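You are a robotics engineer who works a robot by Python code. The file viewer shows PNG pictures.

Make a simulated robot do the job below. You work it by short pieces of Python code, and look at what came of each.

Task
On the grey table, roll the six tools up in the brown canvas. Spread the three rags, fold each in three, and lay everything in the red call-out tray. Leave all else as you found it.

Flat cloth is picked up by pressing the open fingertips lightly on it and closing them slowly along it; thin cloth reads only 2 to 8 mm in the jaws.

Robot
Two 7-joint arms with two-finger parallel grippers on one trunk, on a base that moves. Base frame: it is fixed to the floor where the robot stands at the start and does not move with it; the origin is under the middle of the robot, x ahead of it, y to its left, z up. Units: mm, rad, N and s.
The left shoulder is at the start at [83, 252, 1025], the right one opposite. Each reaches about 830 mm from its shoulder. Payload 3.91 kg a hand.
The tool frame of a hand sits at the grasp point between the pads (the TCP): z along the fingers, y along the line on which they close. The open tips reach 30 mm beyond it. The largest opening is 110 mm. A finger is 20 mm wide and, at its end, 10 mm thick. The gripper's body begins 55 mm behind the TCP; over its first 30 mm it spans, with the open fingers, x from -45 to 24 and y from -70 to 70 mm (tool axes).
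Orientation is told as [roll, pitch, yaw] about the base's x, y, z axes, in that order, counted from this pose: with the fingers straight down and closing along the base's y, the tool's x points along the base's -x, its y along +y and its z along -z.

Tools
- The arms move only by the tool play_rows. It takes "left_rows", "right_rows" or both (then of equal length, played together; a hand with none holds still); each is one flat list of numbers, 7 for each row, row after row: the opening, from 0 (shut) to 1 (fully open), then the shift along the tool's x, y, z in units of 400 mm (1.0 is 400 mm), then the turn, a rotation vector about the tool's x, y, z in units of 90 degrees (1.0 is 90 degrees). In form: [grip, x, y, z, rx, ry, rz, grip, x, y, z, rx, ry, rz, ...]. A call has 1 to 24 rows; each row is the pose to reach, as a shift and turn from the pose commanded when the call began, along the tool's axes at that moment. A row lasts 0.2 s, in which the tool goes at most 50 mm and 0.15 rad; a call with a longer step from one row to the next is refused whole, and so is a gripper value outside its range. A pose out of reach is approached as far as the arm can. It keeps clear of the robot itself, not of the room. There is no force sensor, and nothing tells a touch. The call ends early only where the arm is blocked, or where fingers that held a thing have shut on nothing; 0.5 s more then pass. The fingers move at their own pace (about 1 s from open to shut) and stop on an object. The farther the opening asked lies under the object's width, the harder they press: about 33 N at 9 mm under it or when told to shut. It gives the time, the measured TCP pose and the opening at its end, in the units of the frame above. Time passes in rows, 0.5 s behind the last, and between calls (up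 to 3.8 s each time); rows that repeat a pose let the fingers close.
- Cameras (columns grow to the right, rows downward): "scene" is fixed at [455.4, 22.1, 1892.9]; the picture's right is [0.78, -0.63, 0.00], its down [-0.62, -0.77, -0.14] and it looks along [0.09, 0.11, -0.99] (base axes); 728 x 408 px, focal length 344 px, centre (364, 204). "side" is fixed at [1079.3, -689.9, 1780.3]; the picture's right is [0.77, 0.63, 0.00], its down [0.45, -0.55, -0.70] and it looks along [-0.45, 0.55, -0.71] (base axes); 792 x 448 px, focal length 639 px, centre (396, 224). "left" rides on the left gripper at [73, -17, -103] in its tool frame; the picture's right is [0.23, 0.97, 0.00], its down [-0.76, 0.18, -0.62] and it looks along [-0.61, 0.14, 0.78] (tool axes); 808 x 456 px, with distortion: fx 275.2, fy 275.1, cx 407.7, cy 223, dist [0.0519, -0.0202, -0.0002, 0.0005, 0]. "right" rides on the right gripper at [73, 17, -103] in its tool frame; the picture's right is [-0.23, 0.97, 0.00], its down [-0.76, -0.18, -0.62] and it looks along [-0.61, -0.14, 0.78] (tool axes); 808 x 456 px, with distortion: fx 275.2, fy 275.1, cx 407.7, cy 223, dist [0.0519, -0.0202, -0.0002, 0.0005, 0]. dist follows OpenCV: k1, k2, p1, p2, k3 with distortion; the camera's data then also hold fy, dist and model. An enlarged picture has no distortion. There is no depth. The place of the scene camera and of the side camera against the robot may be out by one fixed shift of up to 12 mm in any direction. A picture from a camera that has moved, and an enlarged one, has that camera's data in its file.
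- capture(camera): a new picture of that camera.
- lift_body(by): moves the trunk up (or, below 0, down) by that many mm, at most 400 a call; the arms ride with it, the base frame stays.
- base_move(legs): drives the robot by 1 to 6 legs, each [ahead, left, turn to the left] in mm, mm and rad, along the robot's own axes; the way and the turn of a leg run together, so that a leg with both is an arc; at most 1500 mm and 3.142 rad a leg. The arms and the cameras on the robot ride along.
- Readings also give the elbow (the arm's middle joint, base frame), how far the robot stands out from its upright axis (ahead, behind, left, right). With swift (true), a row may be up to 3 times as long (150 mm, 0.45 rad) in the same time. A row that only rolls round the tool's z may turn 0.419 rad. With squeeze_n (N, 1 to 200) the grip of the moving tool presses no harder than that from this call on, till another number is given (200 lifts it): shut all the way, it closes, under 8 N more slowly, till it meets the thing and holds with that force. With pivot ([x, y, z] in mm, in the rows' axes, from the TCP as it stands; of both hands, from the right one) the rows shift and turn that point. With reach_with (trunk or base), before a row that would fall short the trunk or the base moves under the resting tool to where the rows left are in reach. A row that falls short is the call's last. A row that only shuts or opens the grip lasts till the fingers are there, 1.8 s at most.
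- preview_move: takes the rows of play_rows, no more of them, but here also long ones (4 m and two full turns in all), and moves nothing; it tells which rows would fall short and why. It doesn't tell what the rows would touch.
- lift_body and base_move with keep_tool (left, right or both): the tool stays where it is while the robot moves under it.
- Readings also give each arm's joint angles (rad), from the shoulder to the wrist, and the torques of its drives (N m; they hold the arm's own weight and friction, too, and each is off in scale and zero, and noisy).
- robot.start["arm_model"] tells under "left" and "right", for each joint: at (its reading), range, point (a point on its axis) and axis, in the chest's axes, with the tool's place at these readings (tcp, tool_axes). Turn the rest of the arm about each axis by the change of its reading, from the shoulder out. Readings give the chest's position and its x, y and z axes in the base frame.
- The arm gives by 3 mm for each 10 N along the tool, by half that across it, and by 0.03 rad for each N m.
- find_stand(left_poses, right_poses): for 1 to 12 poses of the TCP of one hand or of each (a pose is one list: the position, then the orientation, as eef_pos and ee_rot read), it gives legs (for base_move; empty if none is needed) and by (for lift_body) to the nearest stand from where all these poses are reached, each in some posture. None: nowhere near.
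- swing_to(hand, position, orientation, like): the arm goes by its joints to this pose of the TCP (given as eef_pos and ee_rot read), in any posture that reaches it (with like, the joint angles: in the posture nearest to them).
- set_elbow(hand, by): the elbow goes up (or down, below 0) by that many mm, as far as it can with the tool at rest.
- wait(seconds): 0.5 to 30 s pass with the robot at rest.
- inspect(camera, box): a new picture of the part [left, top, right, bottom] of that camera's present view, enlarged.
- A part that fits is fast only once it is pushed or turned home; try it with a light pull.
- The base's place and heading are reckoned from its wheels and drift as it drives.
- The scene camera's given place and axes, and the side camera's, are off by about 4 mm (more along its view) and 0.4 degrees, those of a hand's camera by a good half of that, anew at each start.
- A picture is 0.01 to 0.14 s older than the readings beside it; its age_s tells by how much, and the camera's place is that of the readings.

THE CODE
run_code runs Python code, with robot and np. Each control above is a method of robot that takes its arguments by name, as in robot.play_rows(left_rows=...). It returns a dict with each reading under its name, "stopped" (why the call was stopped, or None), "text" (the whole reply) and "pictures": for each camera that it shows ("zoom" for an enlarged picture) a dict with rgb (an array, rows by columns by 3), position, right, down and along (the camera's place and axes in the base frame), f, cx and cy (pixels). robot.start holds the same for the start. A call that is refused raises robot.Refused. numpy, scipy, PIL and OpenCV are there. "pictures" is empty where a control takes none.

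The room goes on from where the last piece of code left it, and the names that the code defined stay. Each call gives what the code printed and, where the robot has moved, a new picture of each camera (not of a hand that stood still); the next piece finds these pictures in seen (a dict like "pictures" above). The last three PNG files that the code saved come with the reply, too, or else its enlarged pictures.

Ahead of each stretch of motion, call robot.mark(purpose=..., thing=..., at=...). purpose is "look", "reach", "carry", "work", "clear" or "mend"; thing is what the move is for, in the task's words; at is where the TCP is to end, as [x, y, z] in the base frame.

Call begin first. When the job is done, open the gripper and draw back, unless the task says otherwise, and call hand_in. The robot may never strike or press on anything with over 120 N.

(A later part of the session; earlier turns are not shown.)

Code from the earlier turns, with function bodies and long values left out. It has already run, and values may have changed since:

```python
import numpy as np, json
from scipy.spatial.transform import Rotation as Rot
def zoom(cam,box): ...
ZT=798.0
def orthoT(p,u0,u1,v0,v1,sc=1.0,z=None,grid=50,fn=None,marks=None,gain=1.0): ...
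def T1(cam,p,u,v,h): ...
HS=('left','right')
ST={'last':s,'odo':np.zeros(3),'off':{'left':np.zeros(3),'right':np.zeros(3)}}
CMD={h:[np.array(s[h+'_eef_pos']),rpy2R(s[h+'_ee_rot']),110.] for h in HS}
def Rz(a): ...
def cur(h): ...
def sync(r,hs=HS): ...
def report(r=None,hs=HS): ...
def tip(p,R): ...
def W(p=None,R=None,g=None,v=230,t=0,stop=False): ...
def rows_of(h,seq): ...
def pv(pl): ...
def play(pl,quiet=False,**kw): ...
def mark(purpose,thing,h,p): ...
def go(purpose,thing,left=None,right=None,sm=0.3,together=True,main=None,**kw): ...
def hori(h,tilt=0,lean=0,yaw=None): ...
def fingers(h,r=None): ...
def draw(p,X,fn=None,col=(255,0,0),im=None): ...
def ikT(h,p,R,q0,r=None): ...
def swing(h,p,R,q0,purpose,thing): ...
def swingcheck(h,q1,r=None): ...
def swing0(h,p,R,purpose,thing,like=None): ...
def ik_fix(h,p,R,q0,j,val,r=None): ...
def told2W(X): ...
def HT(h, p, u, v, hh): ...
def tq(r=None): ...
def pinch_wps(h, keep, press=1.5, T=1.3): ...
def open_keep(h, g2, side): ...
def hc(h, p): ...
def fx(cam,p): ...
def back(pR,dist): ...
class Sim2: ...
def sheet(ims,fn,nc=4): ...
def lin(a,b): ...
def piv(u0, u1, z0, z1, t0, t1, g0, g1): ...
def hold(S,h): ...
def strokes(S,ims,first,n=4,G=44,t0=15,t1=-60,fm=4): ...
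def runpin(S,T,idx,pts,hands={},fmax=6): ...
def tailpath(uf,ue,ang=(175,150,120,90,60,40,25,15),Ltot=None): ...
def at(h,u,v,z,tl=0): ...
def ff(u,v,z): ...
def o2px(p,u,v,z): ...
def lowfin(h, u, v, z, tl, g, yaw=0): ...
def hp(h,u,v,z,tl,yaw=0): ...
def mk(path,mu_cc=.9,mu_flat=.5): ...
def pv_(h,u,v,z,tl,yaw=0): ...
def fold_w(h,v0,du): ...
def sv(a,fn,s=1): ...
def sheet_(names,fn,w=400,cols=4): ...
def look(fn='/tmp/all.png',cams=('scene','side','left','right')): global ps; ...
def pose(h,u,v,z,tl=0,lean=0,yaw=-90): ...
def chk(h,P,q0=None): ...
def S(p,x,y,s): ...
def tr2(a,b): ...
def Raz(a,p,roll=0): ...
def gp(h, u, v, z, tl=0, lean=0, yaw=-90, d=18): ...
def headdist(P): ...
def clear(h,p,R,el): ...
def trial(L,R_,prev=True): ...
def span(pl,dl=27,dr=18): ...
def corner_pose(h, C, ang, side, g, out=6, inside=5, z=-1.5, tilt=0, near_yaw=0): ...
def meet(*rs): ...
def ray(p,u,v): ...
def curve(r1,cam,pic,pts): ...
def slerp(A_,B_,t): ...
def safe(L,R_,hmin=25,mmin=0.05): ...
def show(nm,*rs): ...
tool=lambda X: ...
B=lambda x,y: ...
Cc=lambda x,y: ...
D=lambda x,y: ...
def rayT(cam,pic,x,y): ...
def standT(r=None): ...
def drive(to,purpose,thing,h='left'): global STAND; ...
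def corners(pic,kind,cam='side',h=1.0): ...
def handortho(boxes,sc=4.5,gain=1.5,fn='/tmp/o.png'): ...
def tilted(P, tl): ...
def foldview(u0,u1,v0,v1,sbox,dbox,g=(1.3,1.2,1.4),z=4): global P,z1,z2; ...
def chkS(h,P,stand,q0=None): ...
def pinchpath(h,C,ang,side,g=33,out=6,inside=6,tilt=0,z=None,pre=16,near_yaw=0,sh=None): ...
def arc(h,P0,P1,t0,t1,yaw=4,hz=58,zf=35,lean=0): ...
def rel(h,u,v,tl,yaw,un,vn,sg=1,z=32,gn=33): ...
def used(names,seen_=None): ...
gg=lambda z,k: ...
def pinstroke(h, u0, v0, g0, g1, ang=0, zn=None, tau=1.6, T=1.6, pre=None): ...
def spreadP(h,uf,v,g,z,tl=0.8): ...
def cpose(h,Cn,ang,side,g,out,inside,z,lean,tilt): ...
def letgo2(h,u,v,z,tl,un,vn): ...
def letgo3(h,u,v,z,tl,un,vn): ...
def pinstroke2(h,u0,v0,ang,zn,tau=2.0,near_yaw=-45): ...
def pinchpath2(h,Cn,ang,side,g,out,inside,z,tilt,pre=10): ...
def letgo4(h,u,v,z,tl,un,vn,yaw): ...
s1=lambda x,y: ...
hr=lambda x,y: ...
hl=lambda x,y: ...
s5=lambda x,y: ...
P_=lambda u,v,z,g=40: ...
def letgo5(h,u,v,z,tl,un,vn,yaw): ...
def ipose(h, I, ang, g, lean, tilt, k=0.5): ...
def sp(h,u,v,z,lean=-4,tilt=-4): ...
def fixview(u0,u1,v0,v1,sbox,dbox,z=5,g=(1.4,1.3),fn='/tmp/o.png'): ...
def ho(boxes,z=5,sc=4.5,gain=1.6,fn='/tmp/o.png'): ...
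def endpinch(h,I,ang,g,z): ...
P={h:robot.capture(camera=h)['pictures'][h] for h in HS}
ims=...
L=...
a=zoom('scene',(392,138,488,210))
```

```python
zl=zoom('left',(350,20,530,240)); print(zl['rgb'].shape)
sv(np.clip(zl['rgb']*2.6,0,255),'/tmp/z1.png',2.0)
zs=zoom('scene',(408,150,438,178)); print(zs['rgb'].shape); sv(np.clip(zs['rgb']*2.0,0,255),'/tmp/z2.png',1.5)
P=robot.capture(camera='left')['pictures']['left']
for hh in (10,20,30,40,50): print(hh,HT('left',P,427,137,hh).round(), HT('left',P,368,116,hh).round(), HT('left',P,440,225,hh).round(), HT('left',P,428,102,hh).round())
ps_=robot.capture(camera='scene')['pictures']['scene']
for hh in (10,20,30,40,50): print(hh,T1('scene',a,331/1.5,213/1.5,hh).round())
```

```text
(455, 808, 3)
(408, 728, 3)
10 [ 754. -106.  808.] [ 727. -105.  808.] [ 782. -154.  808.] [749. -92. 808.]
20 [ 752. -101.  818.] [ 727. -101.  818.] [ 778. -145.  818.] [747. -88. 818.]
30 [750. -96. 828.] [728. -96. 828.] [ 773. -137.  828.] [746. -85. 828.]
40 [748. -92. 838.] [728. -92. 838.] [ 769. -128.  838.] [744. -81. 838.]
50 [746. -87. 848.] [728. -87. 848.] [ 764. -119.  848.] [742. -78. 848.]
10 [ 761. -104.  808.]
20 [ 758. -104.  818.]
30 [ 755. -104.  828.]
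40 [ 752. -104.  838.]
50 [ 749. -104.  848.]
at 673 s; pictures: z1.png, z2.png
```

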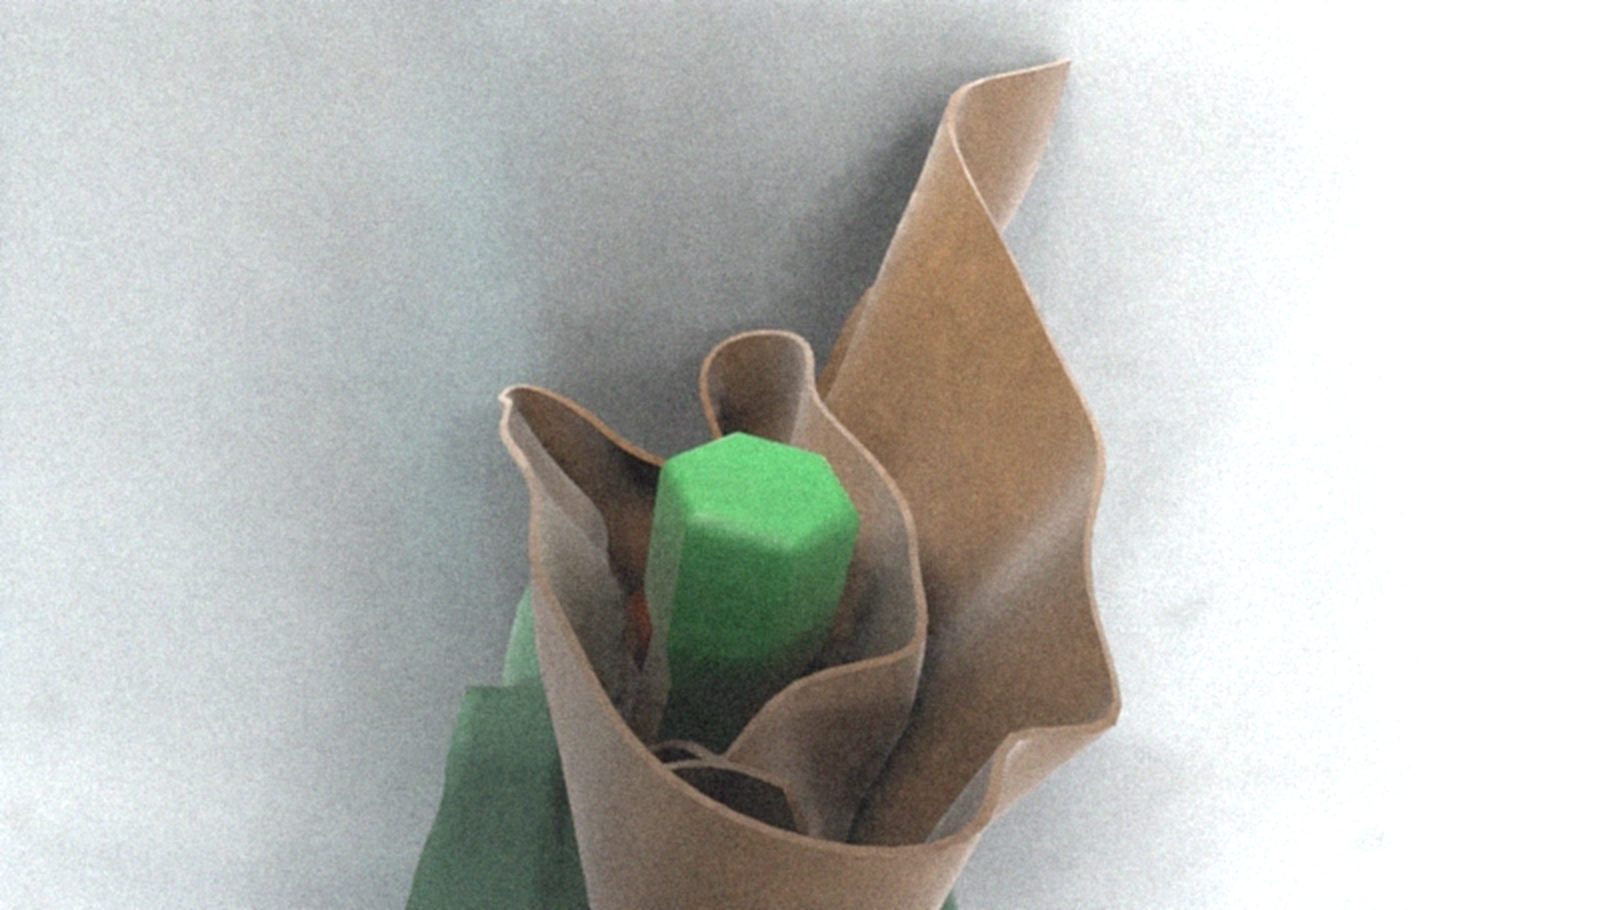

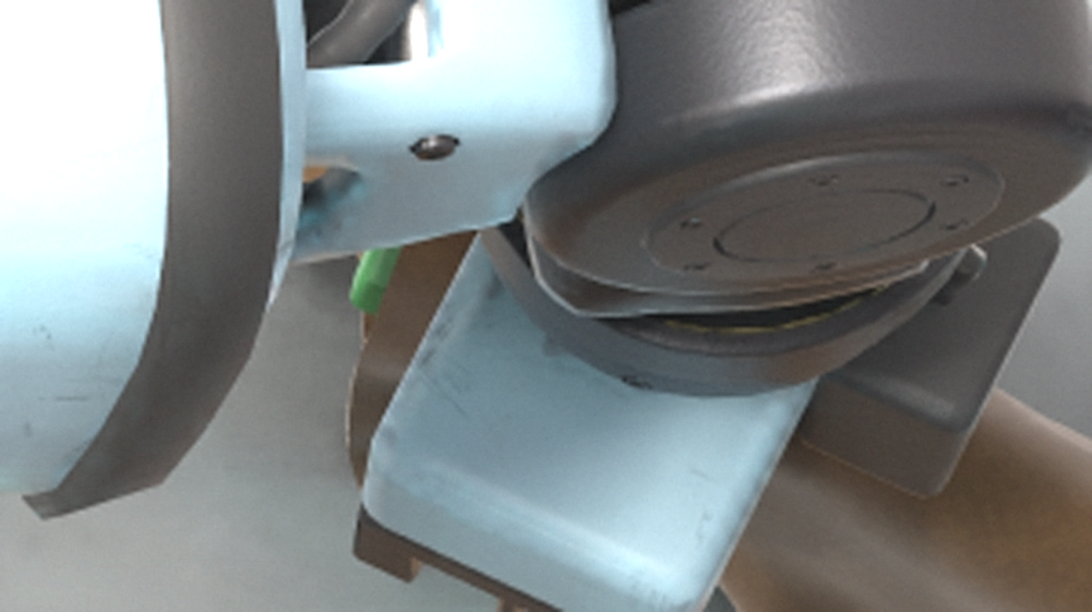

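```python
G0={h:(cur(h)[0].copy(),cur(h)[1].copy()) for h in HS}
Gt={h:G0[h][0]+30*G0[h][1][:,2] for h in HS}; Gm=(Gt['left']+Gt['right'])/2; Gm[2]=ZT
dd=Gt['left']-Gt['right']; Ga=np.degrees(np.arctan2(-dd[0],dd[1])); print(Gm,Ga,np.linalg.norm(dd))
def both(u,v,z,psi=0,tl=0,roll=0):
    # both hands as one rigid body: midpoint of the fingertips at (u,v,z), roll axis psi from +v, fingers tilted by tl
    M=Rz(np.radians(psi))@Rot.from_euler('y',tl,degrees=True).as_matrix()@Rot.from_euler('x',roll,degrees=True).as_matrix()@Rz(np.radians(-Ga))
    return {h:(np.array([u,v,ZT+z])+M@(G0[h][0]-Gm),M@G0[h][1]) for h in HS}
def path2(seq):
    L=[];R_=[]
    for a,kw in seq:
        B=both(*a); L.append(W(*B['left'],**kw)); R_.append(W(*B['right'],**kw))
    return L,R_
L,R_=path2([((Gm[0],Gm[1],12,Ga),dict(v=30)),((Gm[0]+6,Gm[1],52,4,0),dict(v=50,stop=True))])
pl=safe(L,R_); print(span(pl,27,27))
go('carry','canvas roll',L,R_)
a=zoom('left',(250,0,570,250)); sv(np.clip(a['rgb']*2.4,0,255),'/tmp/z1.png',1.4)
a=zoom('scene',(392,128,498,210)); sv(np.clip(a['rgb']*1.9,0,255),'/tmp/z3.png',1.5)
b=zoom('side',(480,250,600,380)); sv(np.clip(b['rgb']*1.8,0,255),'/tmp/z2.png',1.5)
```

```text
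[ 765.5 -208.   798. ] 8.412345290426837 143.547901412734
left margin (0.49, 6) head (221, 7) err 0
right margin (0.53, 6) head (198, 7) err 0
[144. 144. 144. 144. 144. 144. 144. 144.]
t=675.0 left at [ 767.1 -132.2  879.5] err [ 0.4  1.1 -0.8] rot 0.001 grip 17.3 q [ 2.29  0.25 -1.68  1.16  1.79 -1.48 -0.72] (0.53, 6) elb [ 539.   94. 1071.]
t=675.0 right at [ 776.2 -283.6  879.3] err [-0.  -0.9 -0. ] rot 0.002 grip 7.6 q [ 2.39  0.3  -1.83  1.26 -1.25  1.37 -0.59] (0.58, 1) elb [ 581. -541. 1095.]
at 676 s; pictures: scene, right, left, side, z1.png, z3.png, z2.png
```

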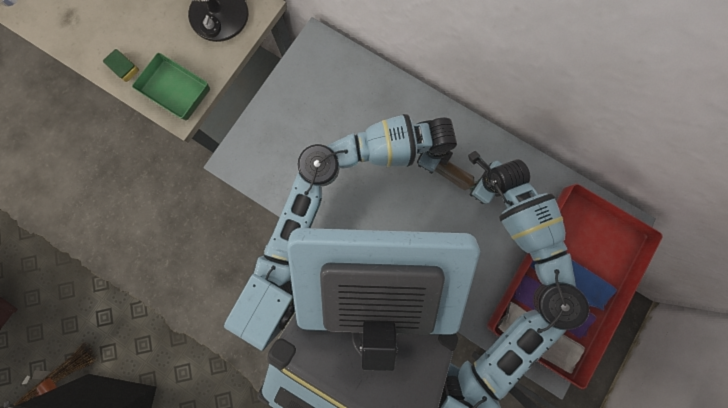

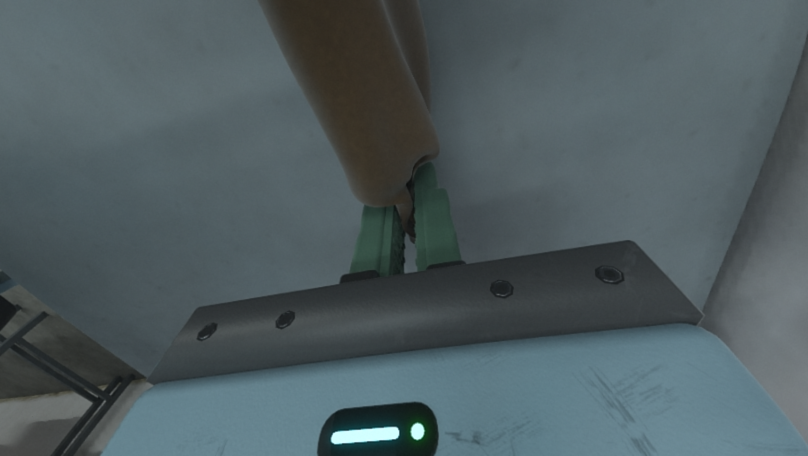

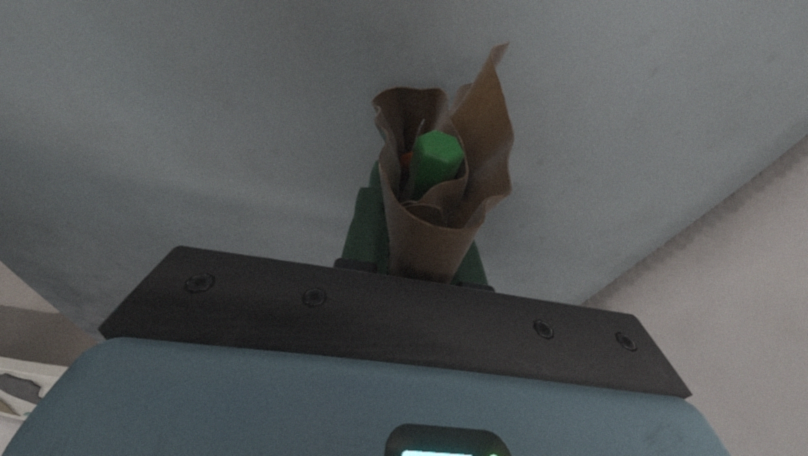

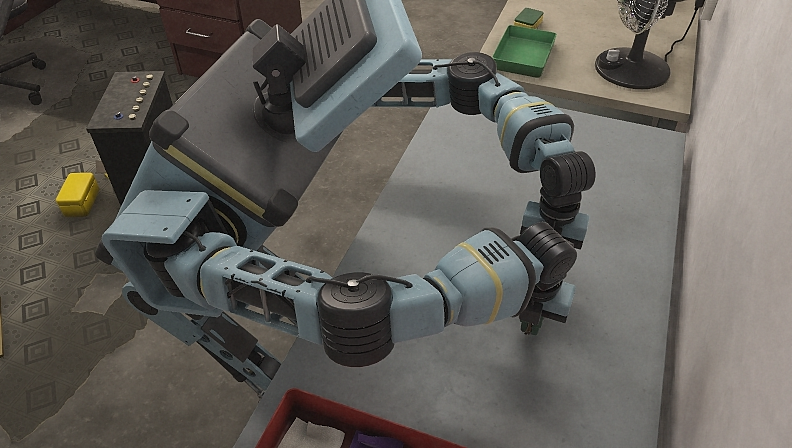

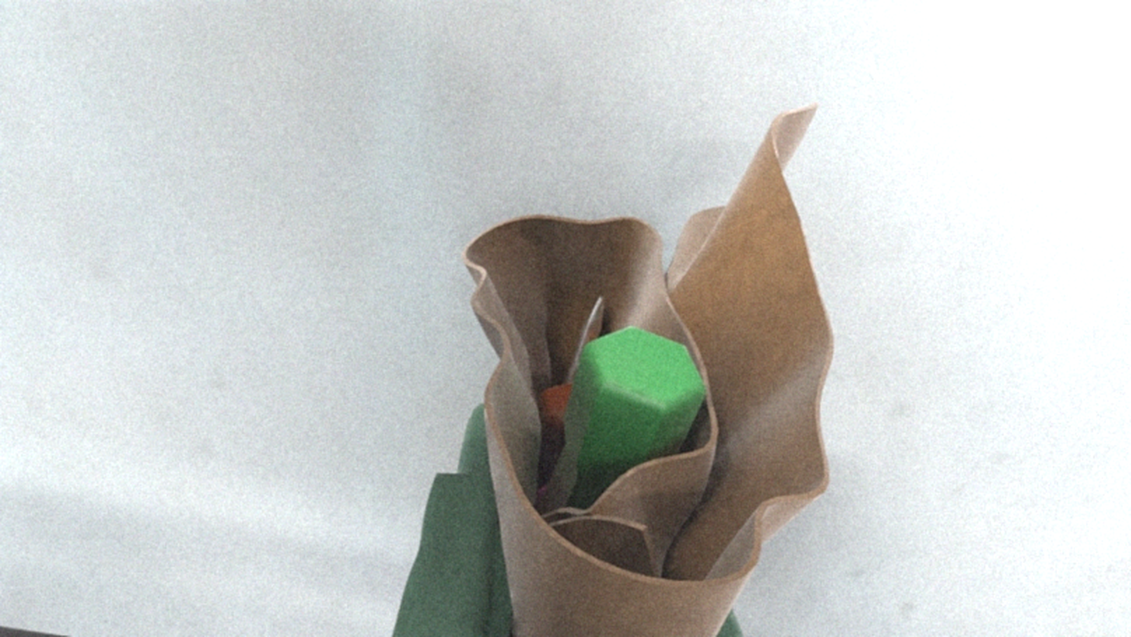

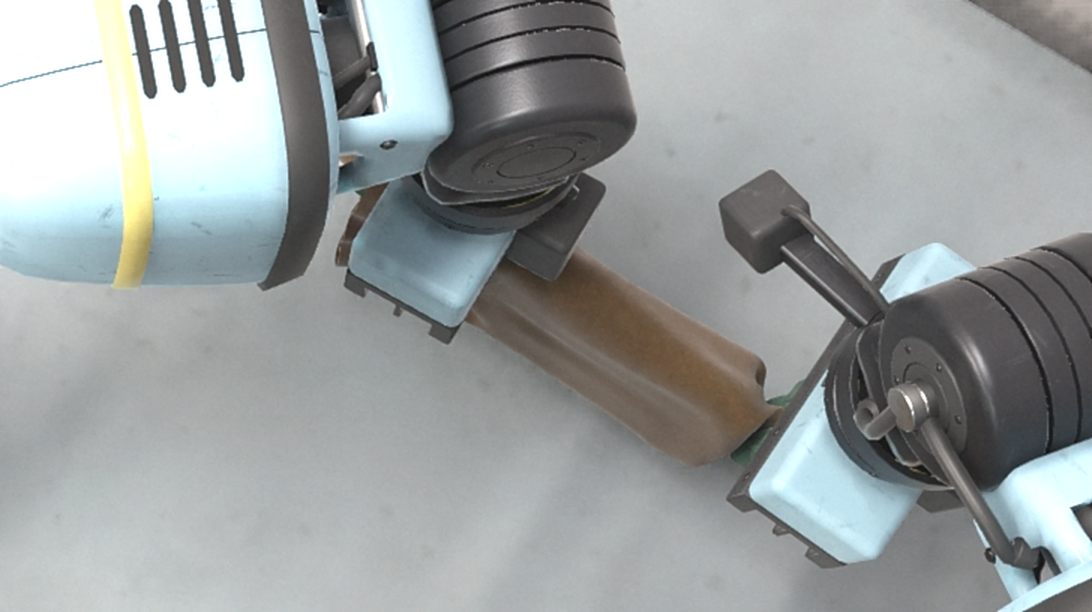

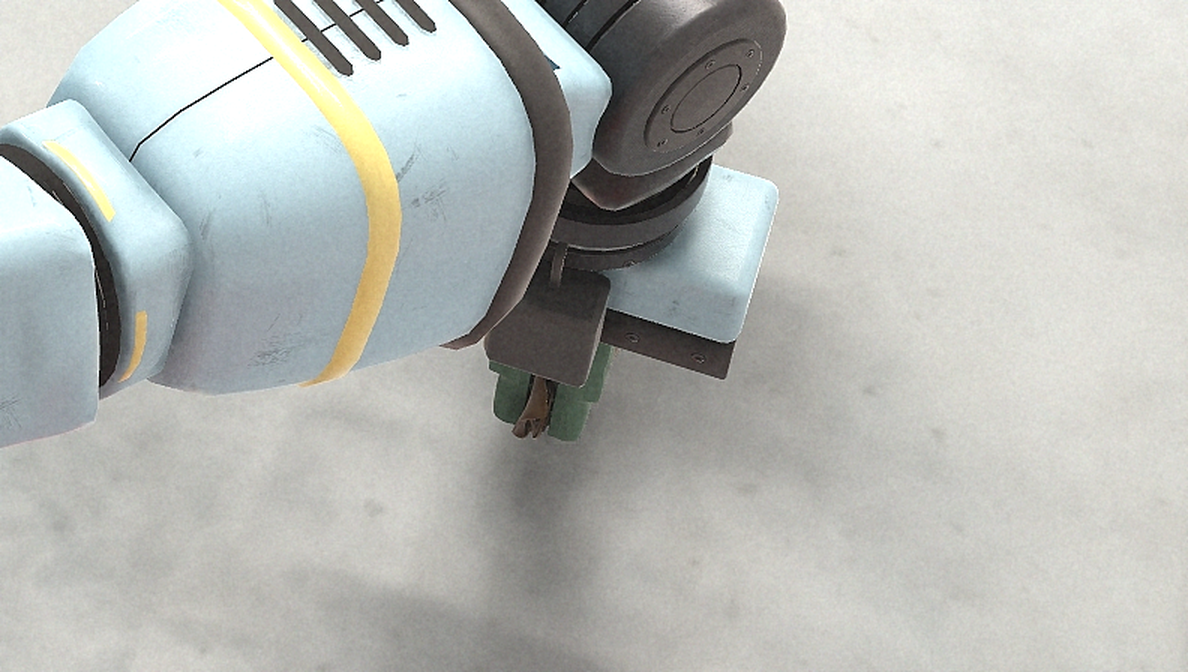

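```python
def chkB(h,P,stand,head):
    s,a=standT(); M=Rz(a-head); p=np.r_[s,0]+M@(P[0]-np.r_[stand,0])
    return chk(h,(p,M@P[1]))
for st,hd in [((160,-560),0.07),((160,-560),-0.08),((160,-530),-0.15),((170,-520),-0.2)]:
    print(st,hd)
    for a in [(805,-700,125,0,-6),(855,-700,6,0,-12)]:
        B=both(*a)
        for h in HS: print('  ',a,h,chkB(h,B[h],st,hd)[1])
```

```text
(160, -560) 0.07
   (805, -700, 125, 0, -6) left q [ 2.36 -0.46 -1.56  0.2   1.71 -1.59 -1.02] m (-0.06, 2) err 2 0.00 elb [ 507. -137. 1090.] wr [ 776. -284. 1141.]
   (805, -700, 125, 0, -6) right q [ 2.45  0.71 -1.69  1.42 -1.38  1.51 -0.72] m (0.49, 6) err 0 0.00 elb [ 532. -666. 1103.] wr [ 770. -473. 1140.]
   (855, -700, 6, 0, -12) left q [ 2.15 -0.42 -1.68  0.27  1.64 -1.3  -1.  ] m (-0.01, 2) err 16 0.01 elb [ 519. -123. 1026.] wr [ 803. -284. 1019.]
   (855, -700, 6, 0, -12) right q [ 2.25  0.66 -1.76  1.33 -1.55  1.22 -0.76] m (0.72, 1) err 0 0.00 elb [ 549. -653. 1048.] wr [ 797. -473. 1017.]
(160, -560) -0.08
   (805, -700, 125, 0, -6) left q [ 2.37 -0.01 -1.6   0.86  1.74 -1.55 -0.66] m (0.39, 2) err 0 0.00 elb [ 543.    9. 1102.] wr [ 776. -190. 1141.]
   (805, -700, 125, 0, -6) right q [ 2.43  0.43 -1.69  1.19 -1.34  1.49 -0.83] m (0.51, 6) err 0 0.00 elb [ 569. -582. 1109.] wr [ 798. -378. 1140.]
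   (855, -700, 6, 0, -12) left q [ 2.17 -0.07 -1.65  0.71  1.55 -1.32 -0.76] m (0.33, 2) err 0 0.00 elb [ 549.  -11. 1032.] wr [ 803. -186. 1019.]
   (855, -700, 6, 0, -12) right q [ 2.23  0.37 -1.74  1.08 -1.49  1.23 -0.88] m (0.74, 1) err 0 0.00 elb [ 583. -563. 1045.] wr [ 825. -374. 1017.]
(160, -530) -0.15
   (805, -700, 125, 0, -6) left q [ 2.38  0.03 -1.61  0.89  1.74 -1.54 -0.6 ] m (0.43, 2) err 0 0.00 elb [ 543.   21. 1103.] wr [ 777. -176. 1141.]
   (805, -700, 125, 0, -6) right q [ 2.42  0.35 -1.7   1.07 -1.32  1.5  -0.94] m (0.51, 6) err 0 0.00 elb [ 575. -556. 1107.] wr [ 812. -362. 1140.]
   (855, -700, 6, 0, -12) left q [ 2.17 -0.02 -1.66  0.75  1.55 -1.32 -0.69] m (0.38, 2) err 0 0.00 elb [ 550.    5. 1033.] wr [ 804. -170. 1019.]
   (855, -700, 6, 0, -12) right q [ 2.21  0.28 -1.73  0.93 -1.46  1.23 -1.01] m (0.69, 2) err 0 0.00 elb [ 588. -533. 1041.] wr [ 839. -355. 1017.]
(170, -520) -0.2
   (805, -700, 125, 0, -6) left q [ 2.39  0.12 -1.62  1.02  1.74 -1.54 -0.51] m (0.47, 6) err 0 0.00 elb [ 540.   51. 1106.] wr [ 766. -157. 1141.]
   (805, -700, 125, 0, -6) right q [ 2.42  0.3  -1.69  1.04 -1.31  1.5  -0.97] m (0.51, 6) err 0 0.00 elb [ 578. -541. 1108.] wr [ 811. -341. 1140.]
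   (855, -700, 6, 0, -12) left q [ 2.18  0.08 -1.67  0.92  1.53 -1.32 -0.58] m (0.48, 2) err 0 0.00 elb [ 549.   40. 1037.] wr [ 793. -149. 1019.]
   (855, -700, 6, 0, -12) right q [ 2.21  0.23 -1.73  0.9  -1.45  1.24 -1.04] m (0.63, 2) err 0 0.00 elb [ 590. -516. 1040.] wr [ 837. -333. 1017.]
at 676 s; pictures: none, as the robot has not moved
```

```python
L,R_=path2([((778,-210,128,9,-3),dict(v=70,stop=True))])
pl=safe(L,R_); print(span(pl,27,27))
go('carry','canvas roll',L,R_)
P=robot.capture(camera='left')['pictures']['left']; Pr=robot.capture(camera='right')['pictures']['right']
a=zoom('left',(250,0,570,250)); sv(np.clip(a['rgb']*2.4,0,255),'/tmp/z1.png',1.2)
b=zoom('side',(480,220,620,370)); sv(np.clip(b['rgb']*1.6,0,255),'/tmp/z2.png',1.5)
```

```text
left margin (0.43, 6) head (183, 7) err 0
right margin (0.46, 6) head (168, 6) err 0
[144. 144. 144. 144. 144. 144. 144.]
t=677.4 left at [ 764.9 -135.2  955.5] err [-0.2  1.1 -0.8] rot 0.004 grip 17.3 q [ 2.41  0.25 -1.64  1.18  1.82 -1.54 -0.61] (0.46, 6) elb [ 532.   95. 1112.]
t=677.4 right at [ 788.3 -284.2  955.4] err [0.5 0.1 0.1] rot 0.005 grip 7.6 q [ 2.48  0.28 -1.77  1.18 -1.22  1.48 -0.72] (0.48, 1) elb [ 573. -534. 1128.]
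at 678 s; pictures: scene, right, left, side, z1.png, z2.png
```

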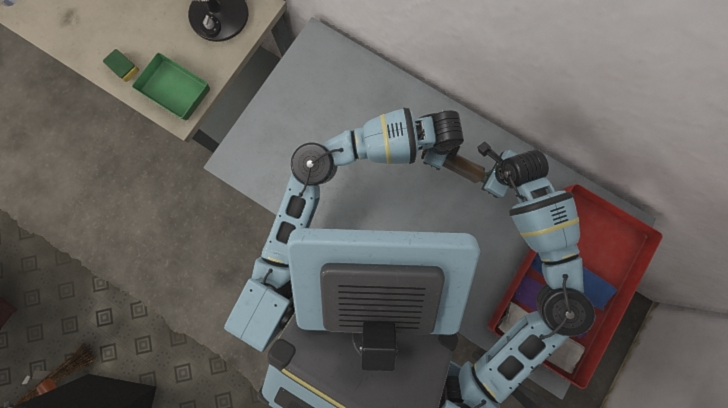

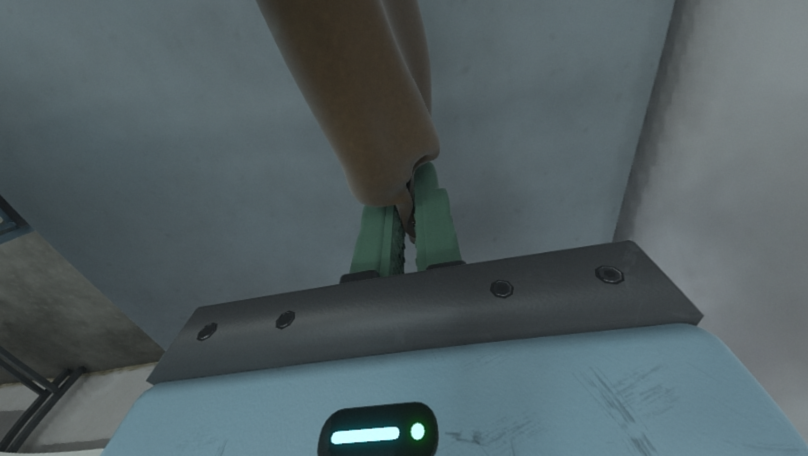

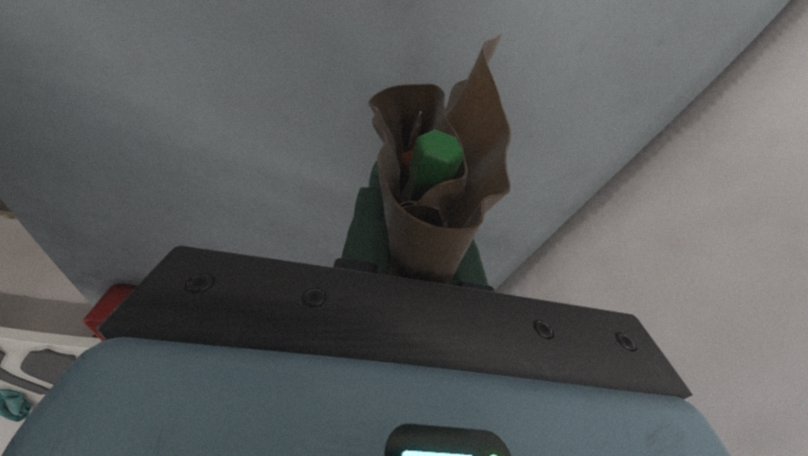

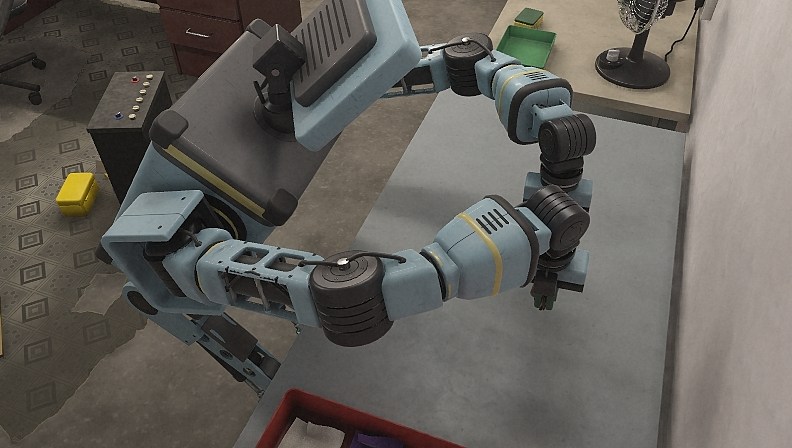

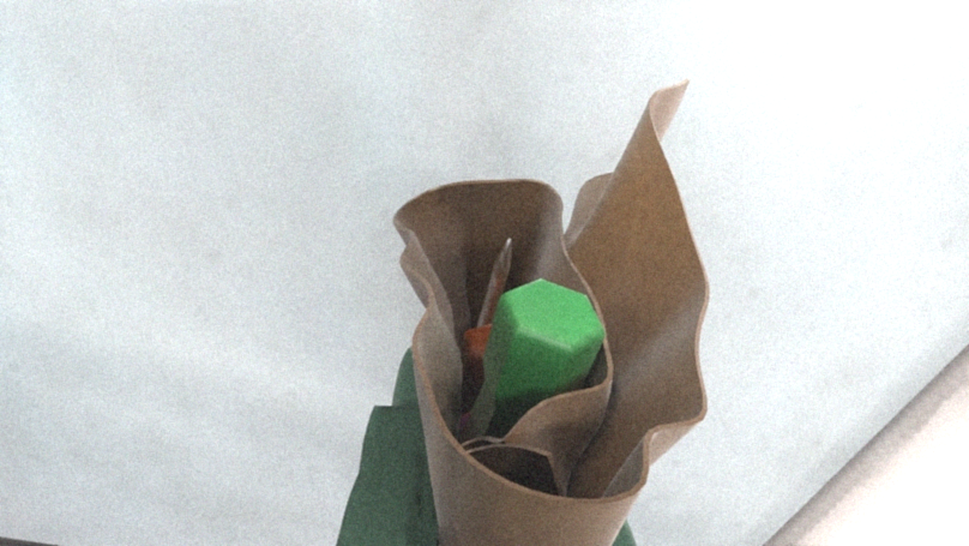

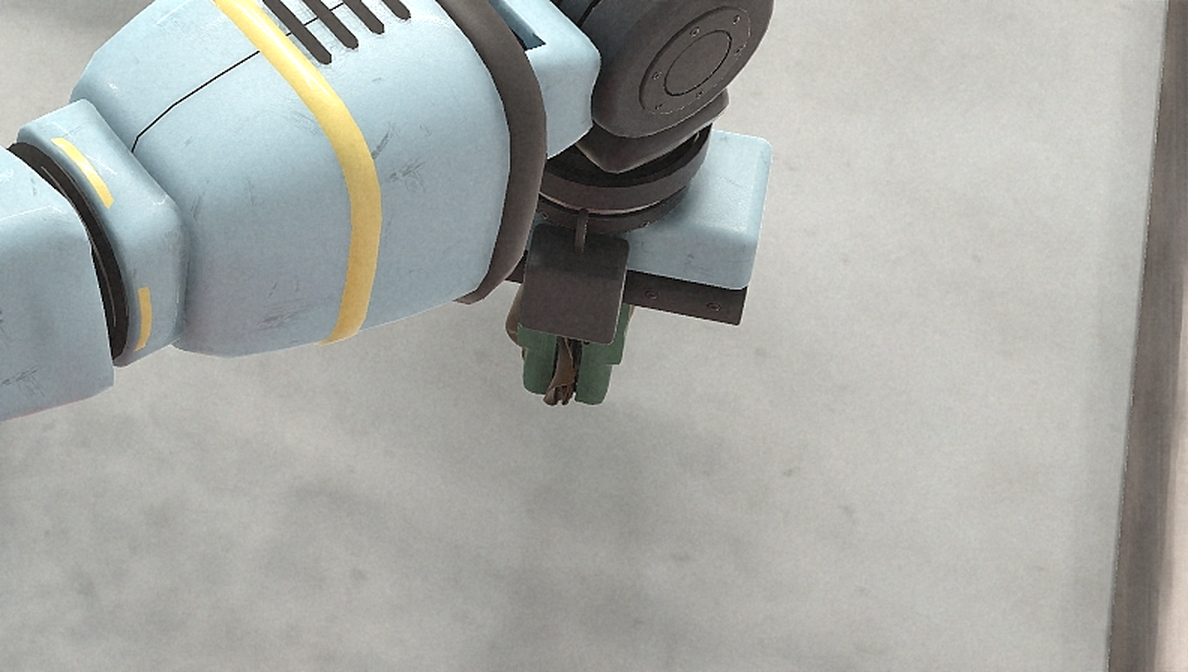

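```python
s,a=standT(); to=np.array([153.,-545.]); dth=-0.13-a; d=to-s
leg=Rz(-(a+dth/2))[:2,:2]@d/np.sinc(dth/2/np.pi)
pend=np.r_[to,0]+Rz(dth)@(cur('right')[0]-np.r_[s,0])
print(leg,dth,pend)
mark('carry','canvas roll','right',pend)
r=robot.base_move(legs=[[float(leg[0]),float(leg[1]),float(dth)]]); sync(r); STAND=standT()[0]
print(standT(),r['stopped']); report(r)
print([(cur(h)[0]+30*cur(h)[1][:,2]).round(1) for h in HS])
P={h:robot.capture(camera=h)['pictures'][h] for h in HS}
sv(np.hstack([orthoT(fx(h,P[h]),640,1000,-900,-480,1.8,z=ZT+60,grid=20,gain=1.7) for h in HS]),'/tmp/o.png')
sv(np.hstack([orthoT(fx(h,P[h]),640,1000,-900,-480,1.8,z=ZT+8,grid=20,gain=1.7) for h in HS]),'/tmp/o2.png')
```

```text
[  11.39 -306.26] -0.20110046715071622 [ 768.23 -716.56  955.27]
(array([ 155.37, -544.97]), np.float64(-0.1338995328492838)) None
t=681.2 left at [ 776.1 -563.9  955.8] err [0. 0. 0.] rot 0.000 grip 17.1 q [ 2.41  0.25 -1.64  1.17  1.82 -1.54 -0.61] (0.46, 6) elb [ 593. -293. 1113.]
t=681.2 right at [ 769.7 -713.8  955.6] err [0. 0. 0.] rot 0.000 grip 7.4 q [ 2.48  0.28 -1.77  1.18 -1.22  1.48 -0.72] (0.48, 1) elb [ 509. -916. 1128.]
[array([ 777.1, -567.2,  926. ]), array([ 771.9, -711. ,  925.8])]
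at 681 s; pictures: scene, right, left, side, o.png, o2.png
```

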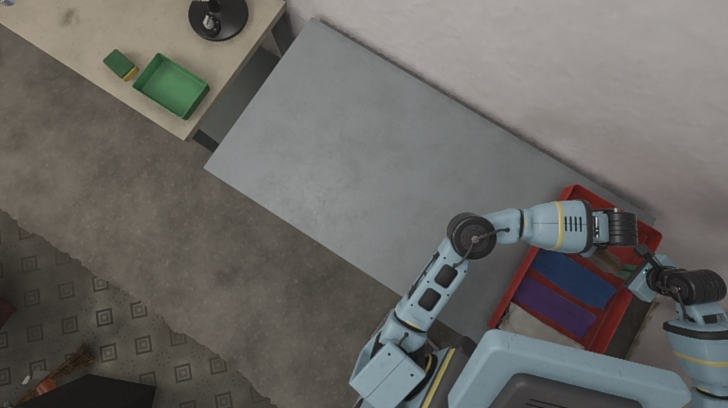

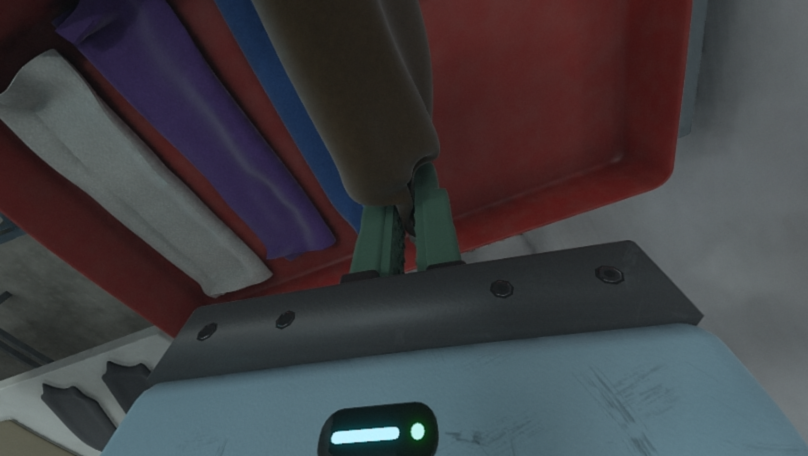

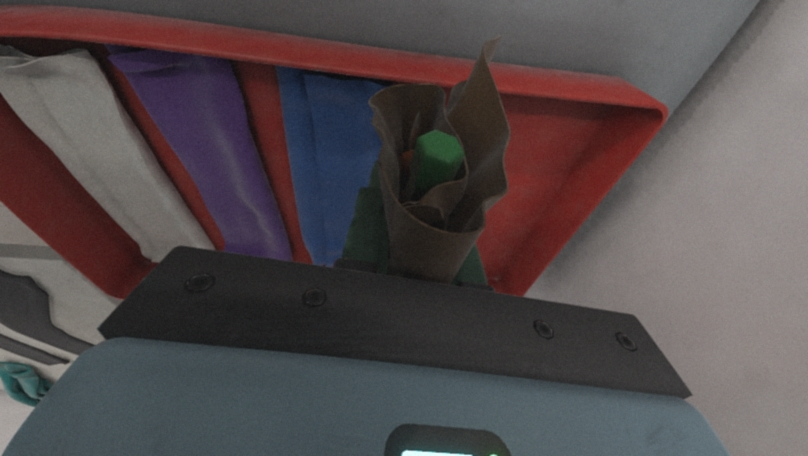

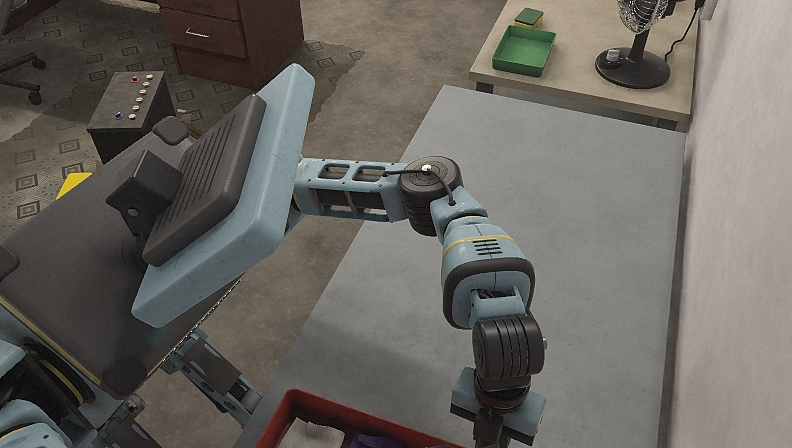

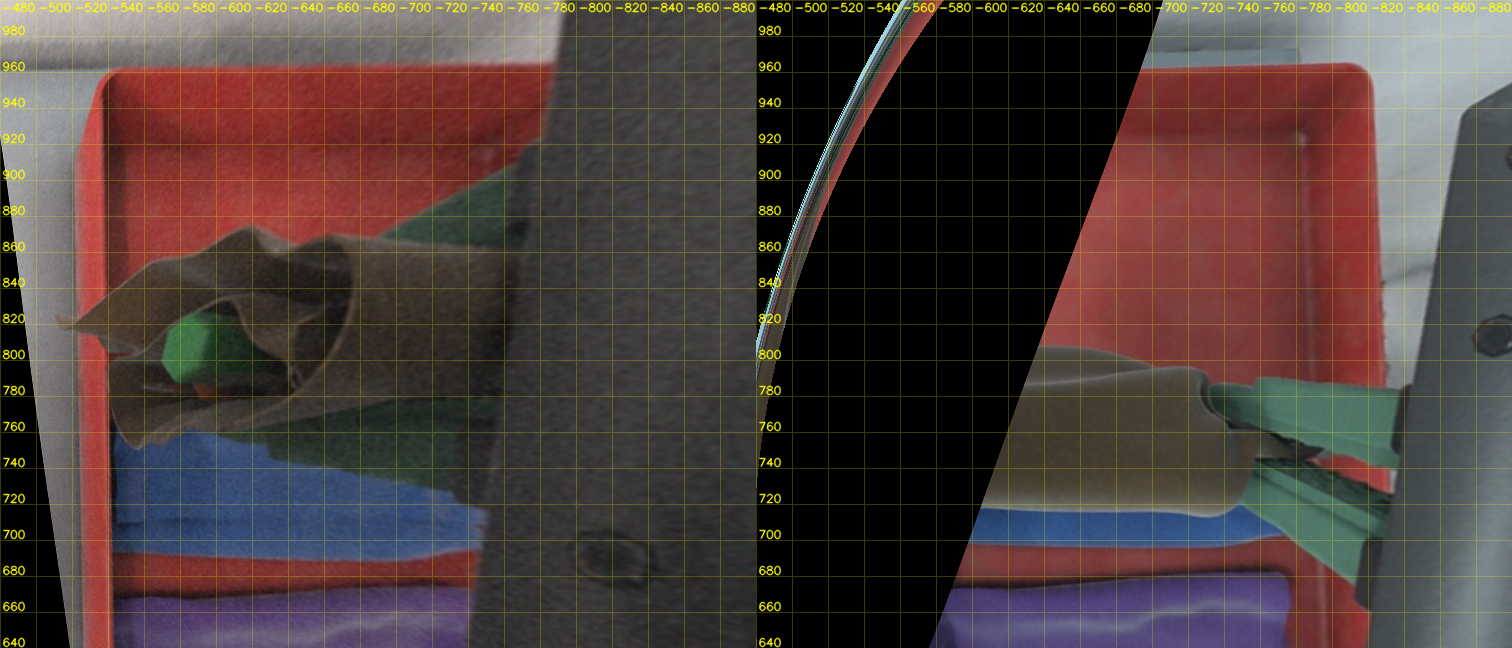

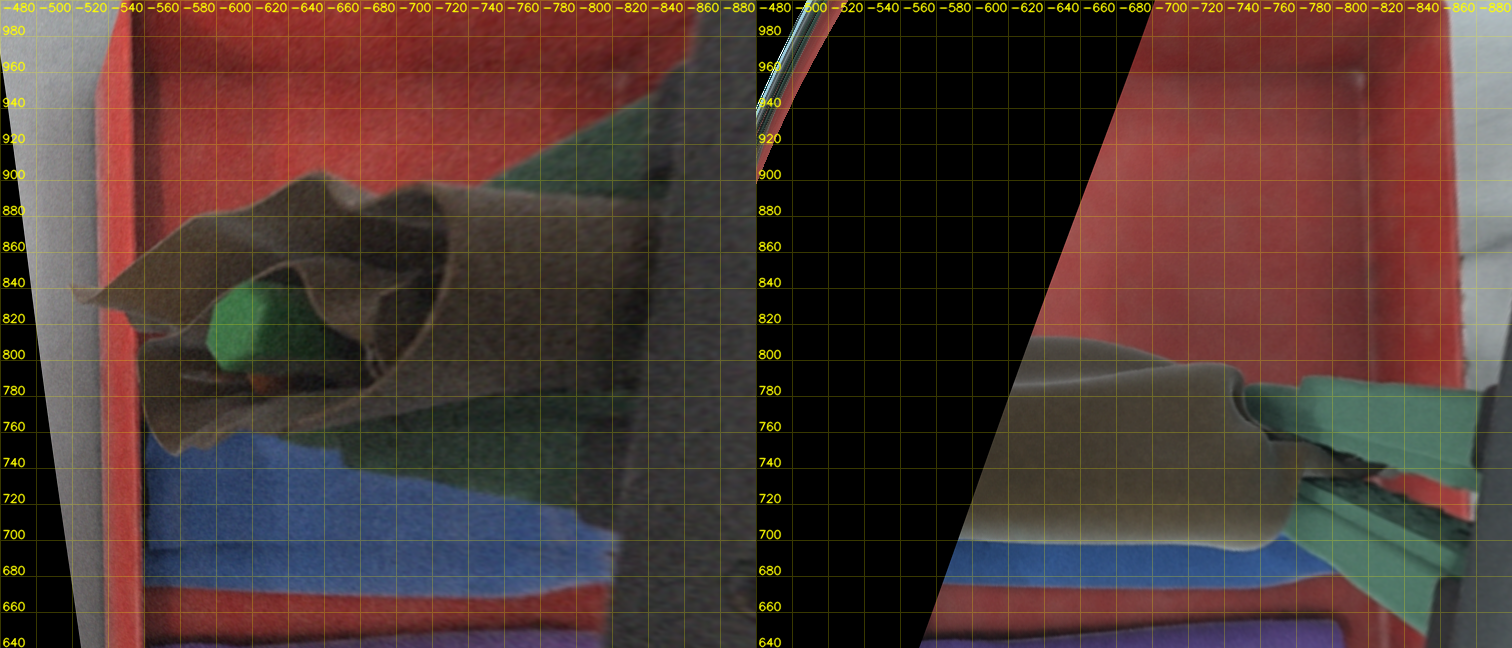

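```python
L,R_=path2([((790,-692,105,0,-3),dict(v=90)),((793,-697,44,1,-3),dict(v=80)),((808,-697,25,1,-3),dict(v=45)),((828,-697,11,1,-3),dict(v=40,stop=True))])
pl=safe(L,R_); print(span(pl,27,27))
go('carry','canvas roll',L,R_)
a=zoom('left',(250,0,570,250)); sv(np.clip(a['rgb']*2.6,0,255),'/tmp/z1.png',1.4)
b=zoom('right',(200,0,600,280)); sv(np.clip(b['rgb']*2.4,0,255),'/tmp/z2.png',1.3)
a=zoom('scene',(550,190,690,300)); sv(np.clip(a['rgb']*1.9,0,255),'/tmp/z3.png',1.5)
```

```text
left margin (0.34, 2) head (176, 5) err 0
right margin (0.47, 6) head (185, 6) err 0
[144. 144. 144. 144. 144. 144. 144. 144. 144. 144. 144. 144. 144. 144. 144.]
t=684.7 left at [ 825.4 -622.4  840. ] err [-0.1 -0.2  0.7] rot 0.002 grip 17.1 q [ 2.19 -0.06 -1.69  0.65  1.73 -1.42 -0.77] (0.34, 2) elb [ 589. -396. 1041.]
t=684.7 right at [ 826.7 -772.   838.6] err [-0.6 -0.1  0.3] rot 0.002 grip 7.4 q [ 2.25  0.24 -1.79  0.85 -1.31  1.37 -1.06] (0.64, 2) elb [ 528. -902. 1052.]
at 685 s; pictures: scene, right, left, side, z1.png, z2.png, z3.png
```

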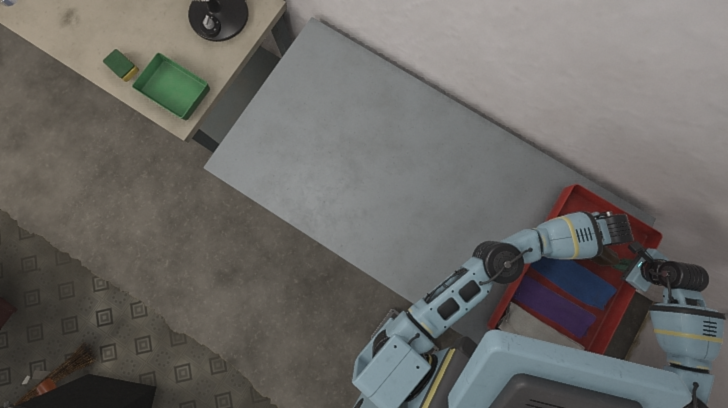

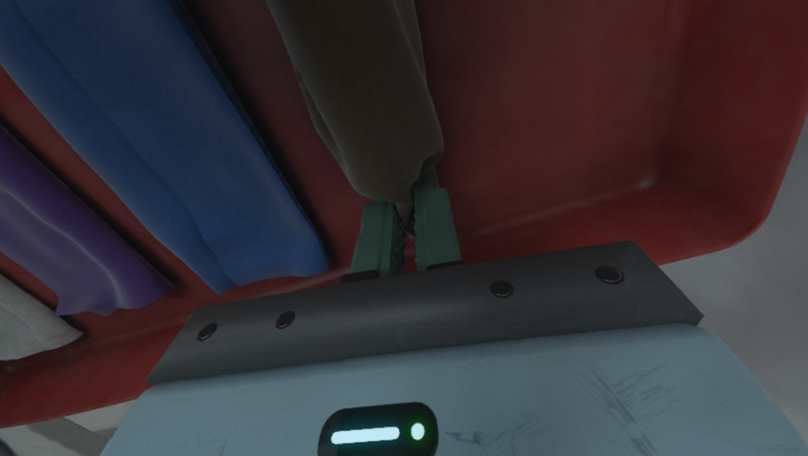

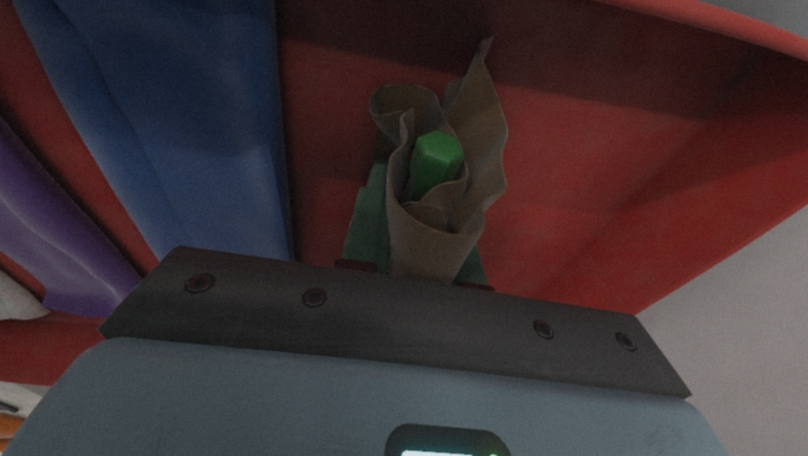

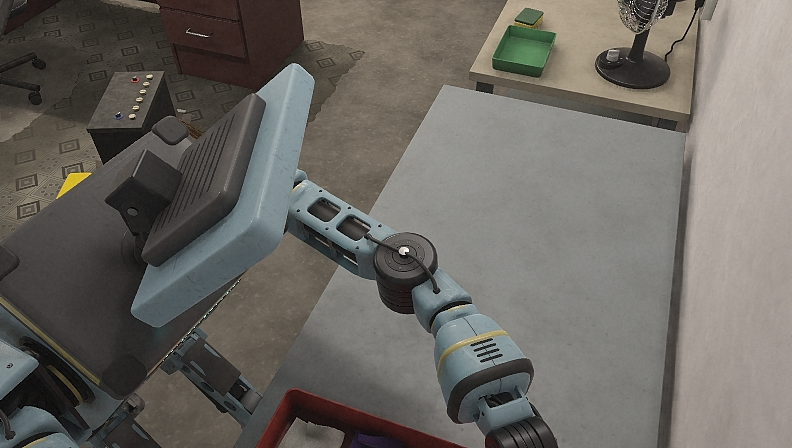

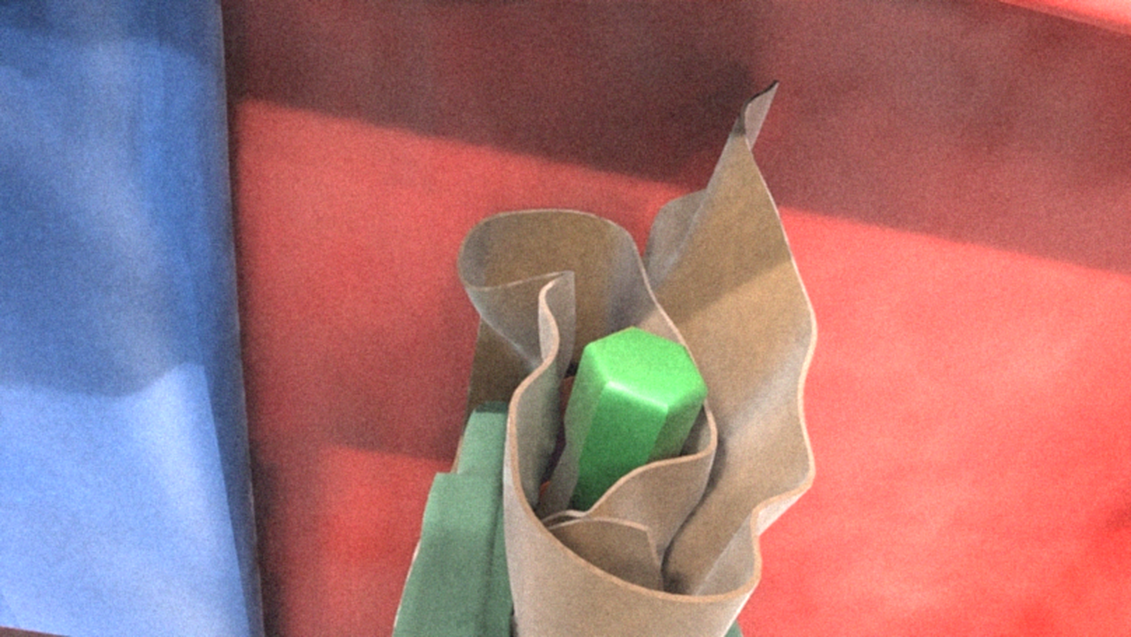

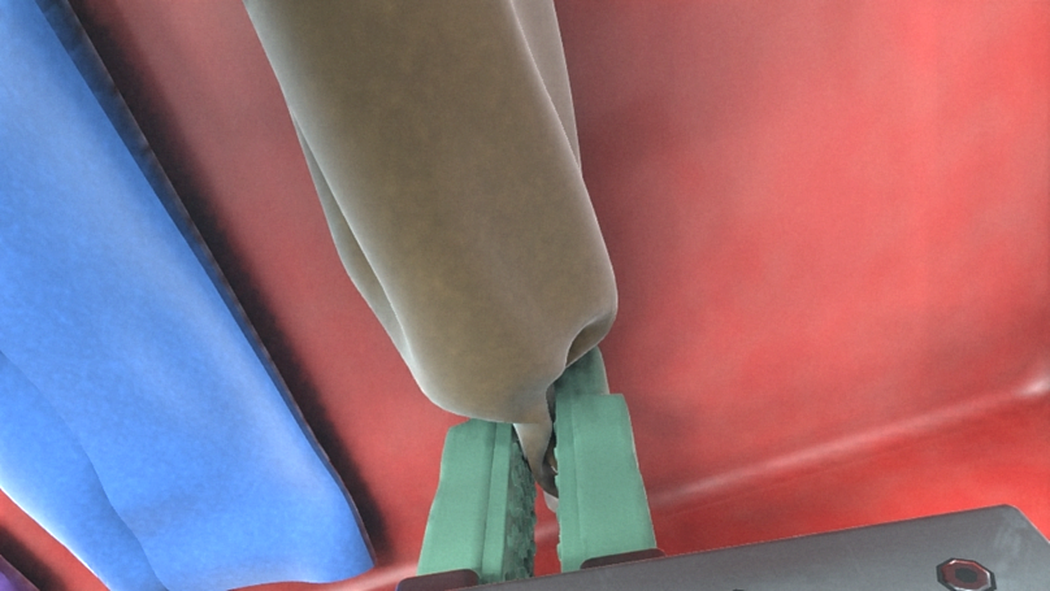

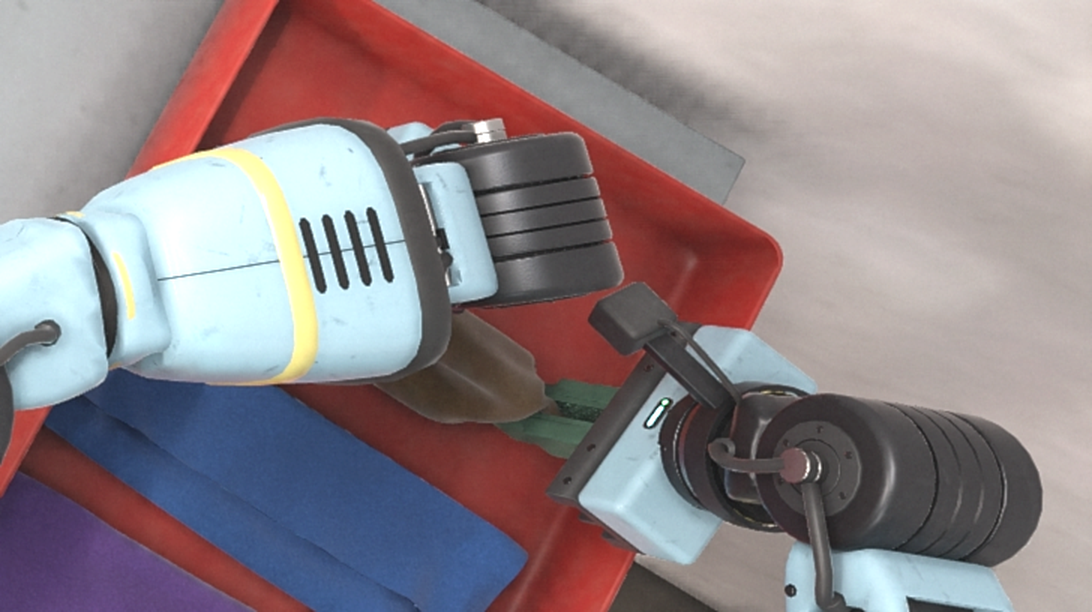

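```python
p,R,_=cur('left'); y=R[:,1]*np.sign(R[0,1]); y[2]=0
CMD['left'][2]=12.0
Rn=Rot.from_euler('y',-3,degrees=True).as_matrix()@R; t0=p+30*R[:,2]
L=[W(tip(t0+[0,0,-1.5],R),R,20,t=0.4),W(tip(t0+y*26+[0,0,0],Rn),Rn,70,t=1.8,stop=True)]
safe(L,None)
go('clear','canvas roll',L,None)
a=zoom('left',(230,0,590,260)); sv(np.clip(a['rgb']*2.6,0,255),'/tmp/z1.png',1.4)
b=zoom('right',(200,0,600,280)); sv(np.clip(b['rgb']*2.4,0,255),'/tmp/z2.png',1.3)
```

```text
left margin (0.24, 2) head (203, 7) err 0
t=688.3 left at [ 849.4 -623.5  842.1] err [-0.6 -0.6  2.9] rot 0.006 grip 70.1 q [ 2.17 -0.18 -1.68  0.38  1.7  -1.41 -0.92] (0.23, 2) elb [ 576. -433. 1035.]
at 688 s; pictures: scene, left, side, z1.png, z2.png
```

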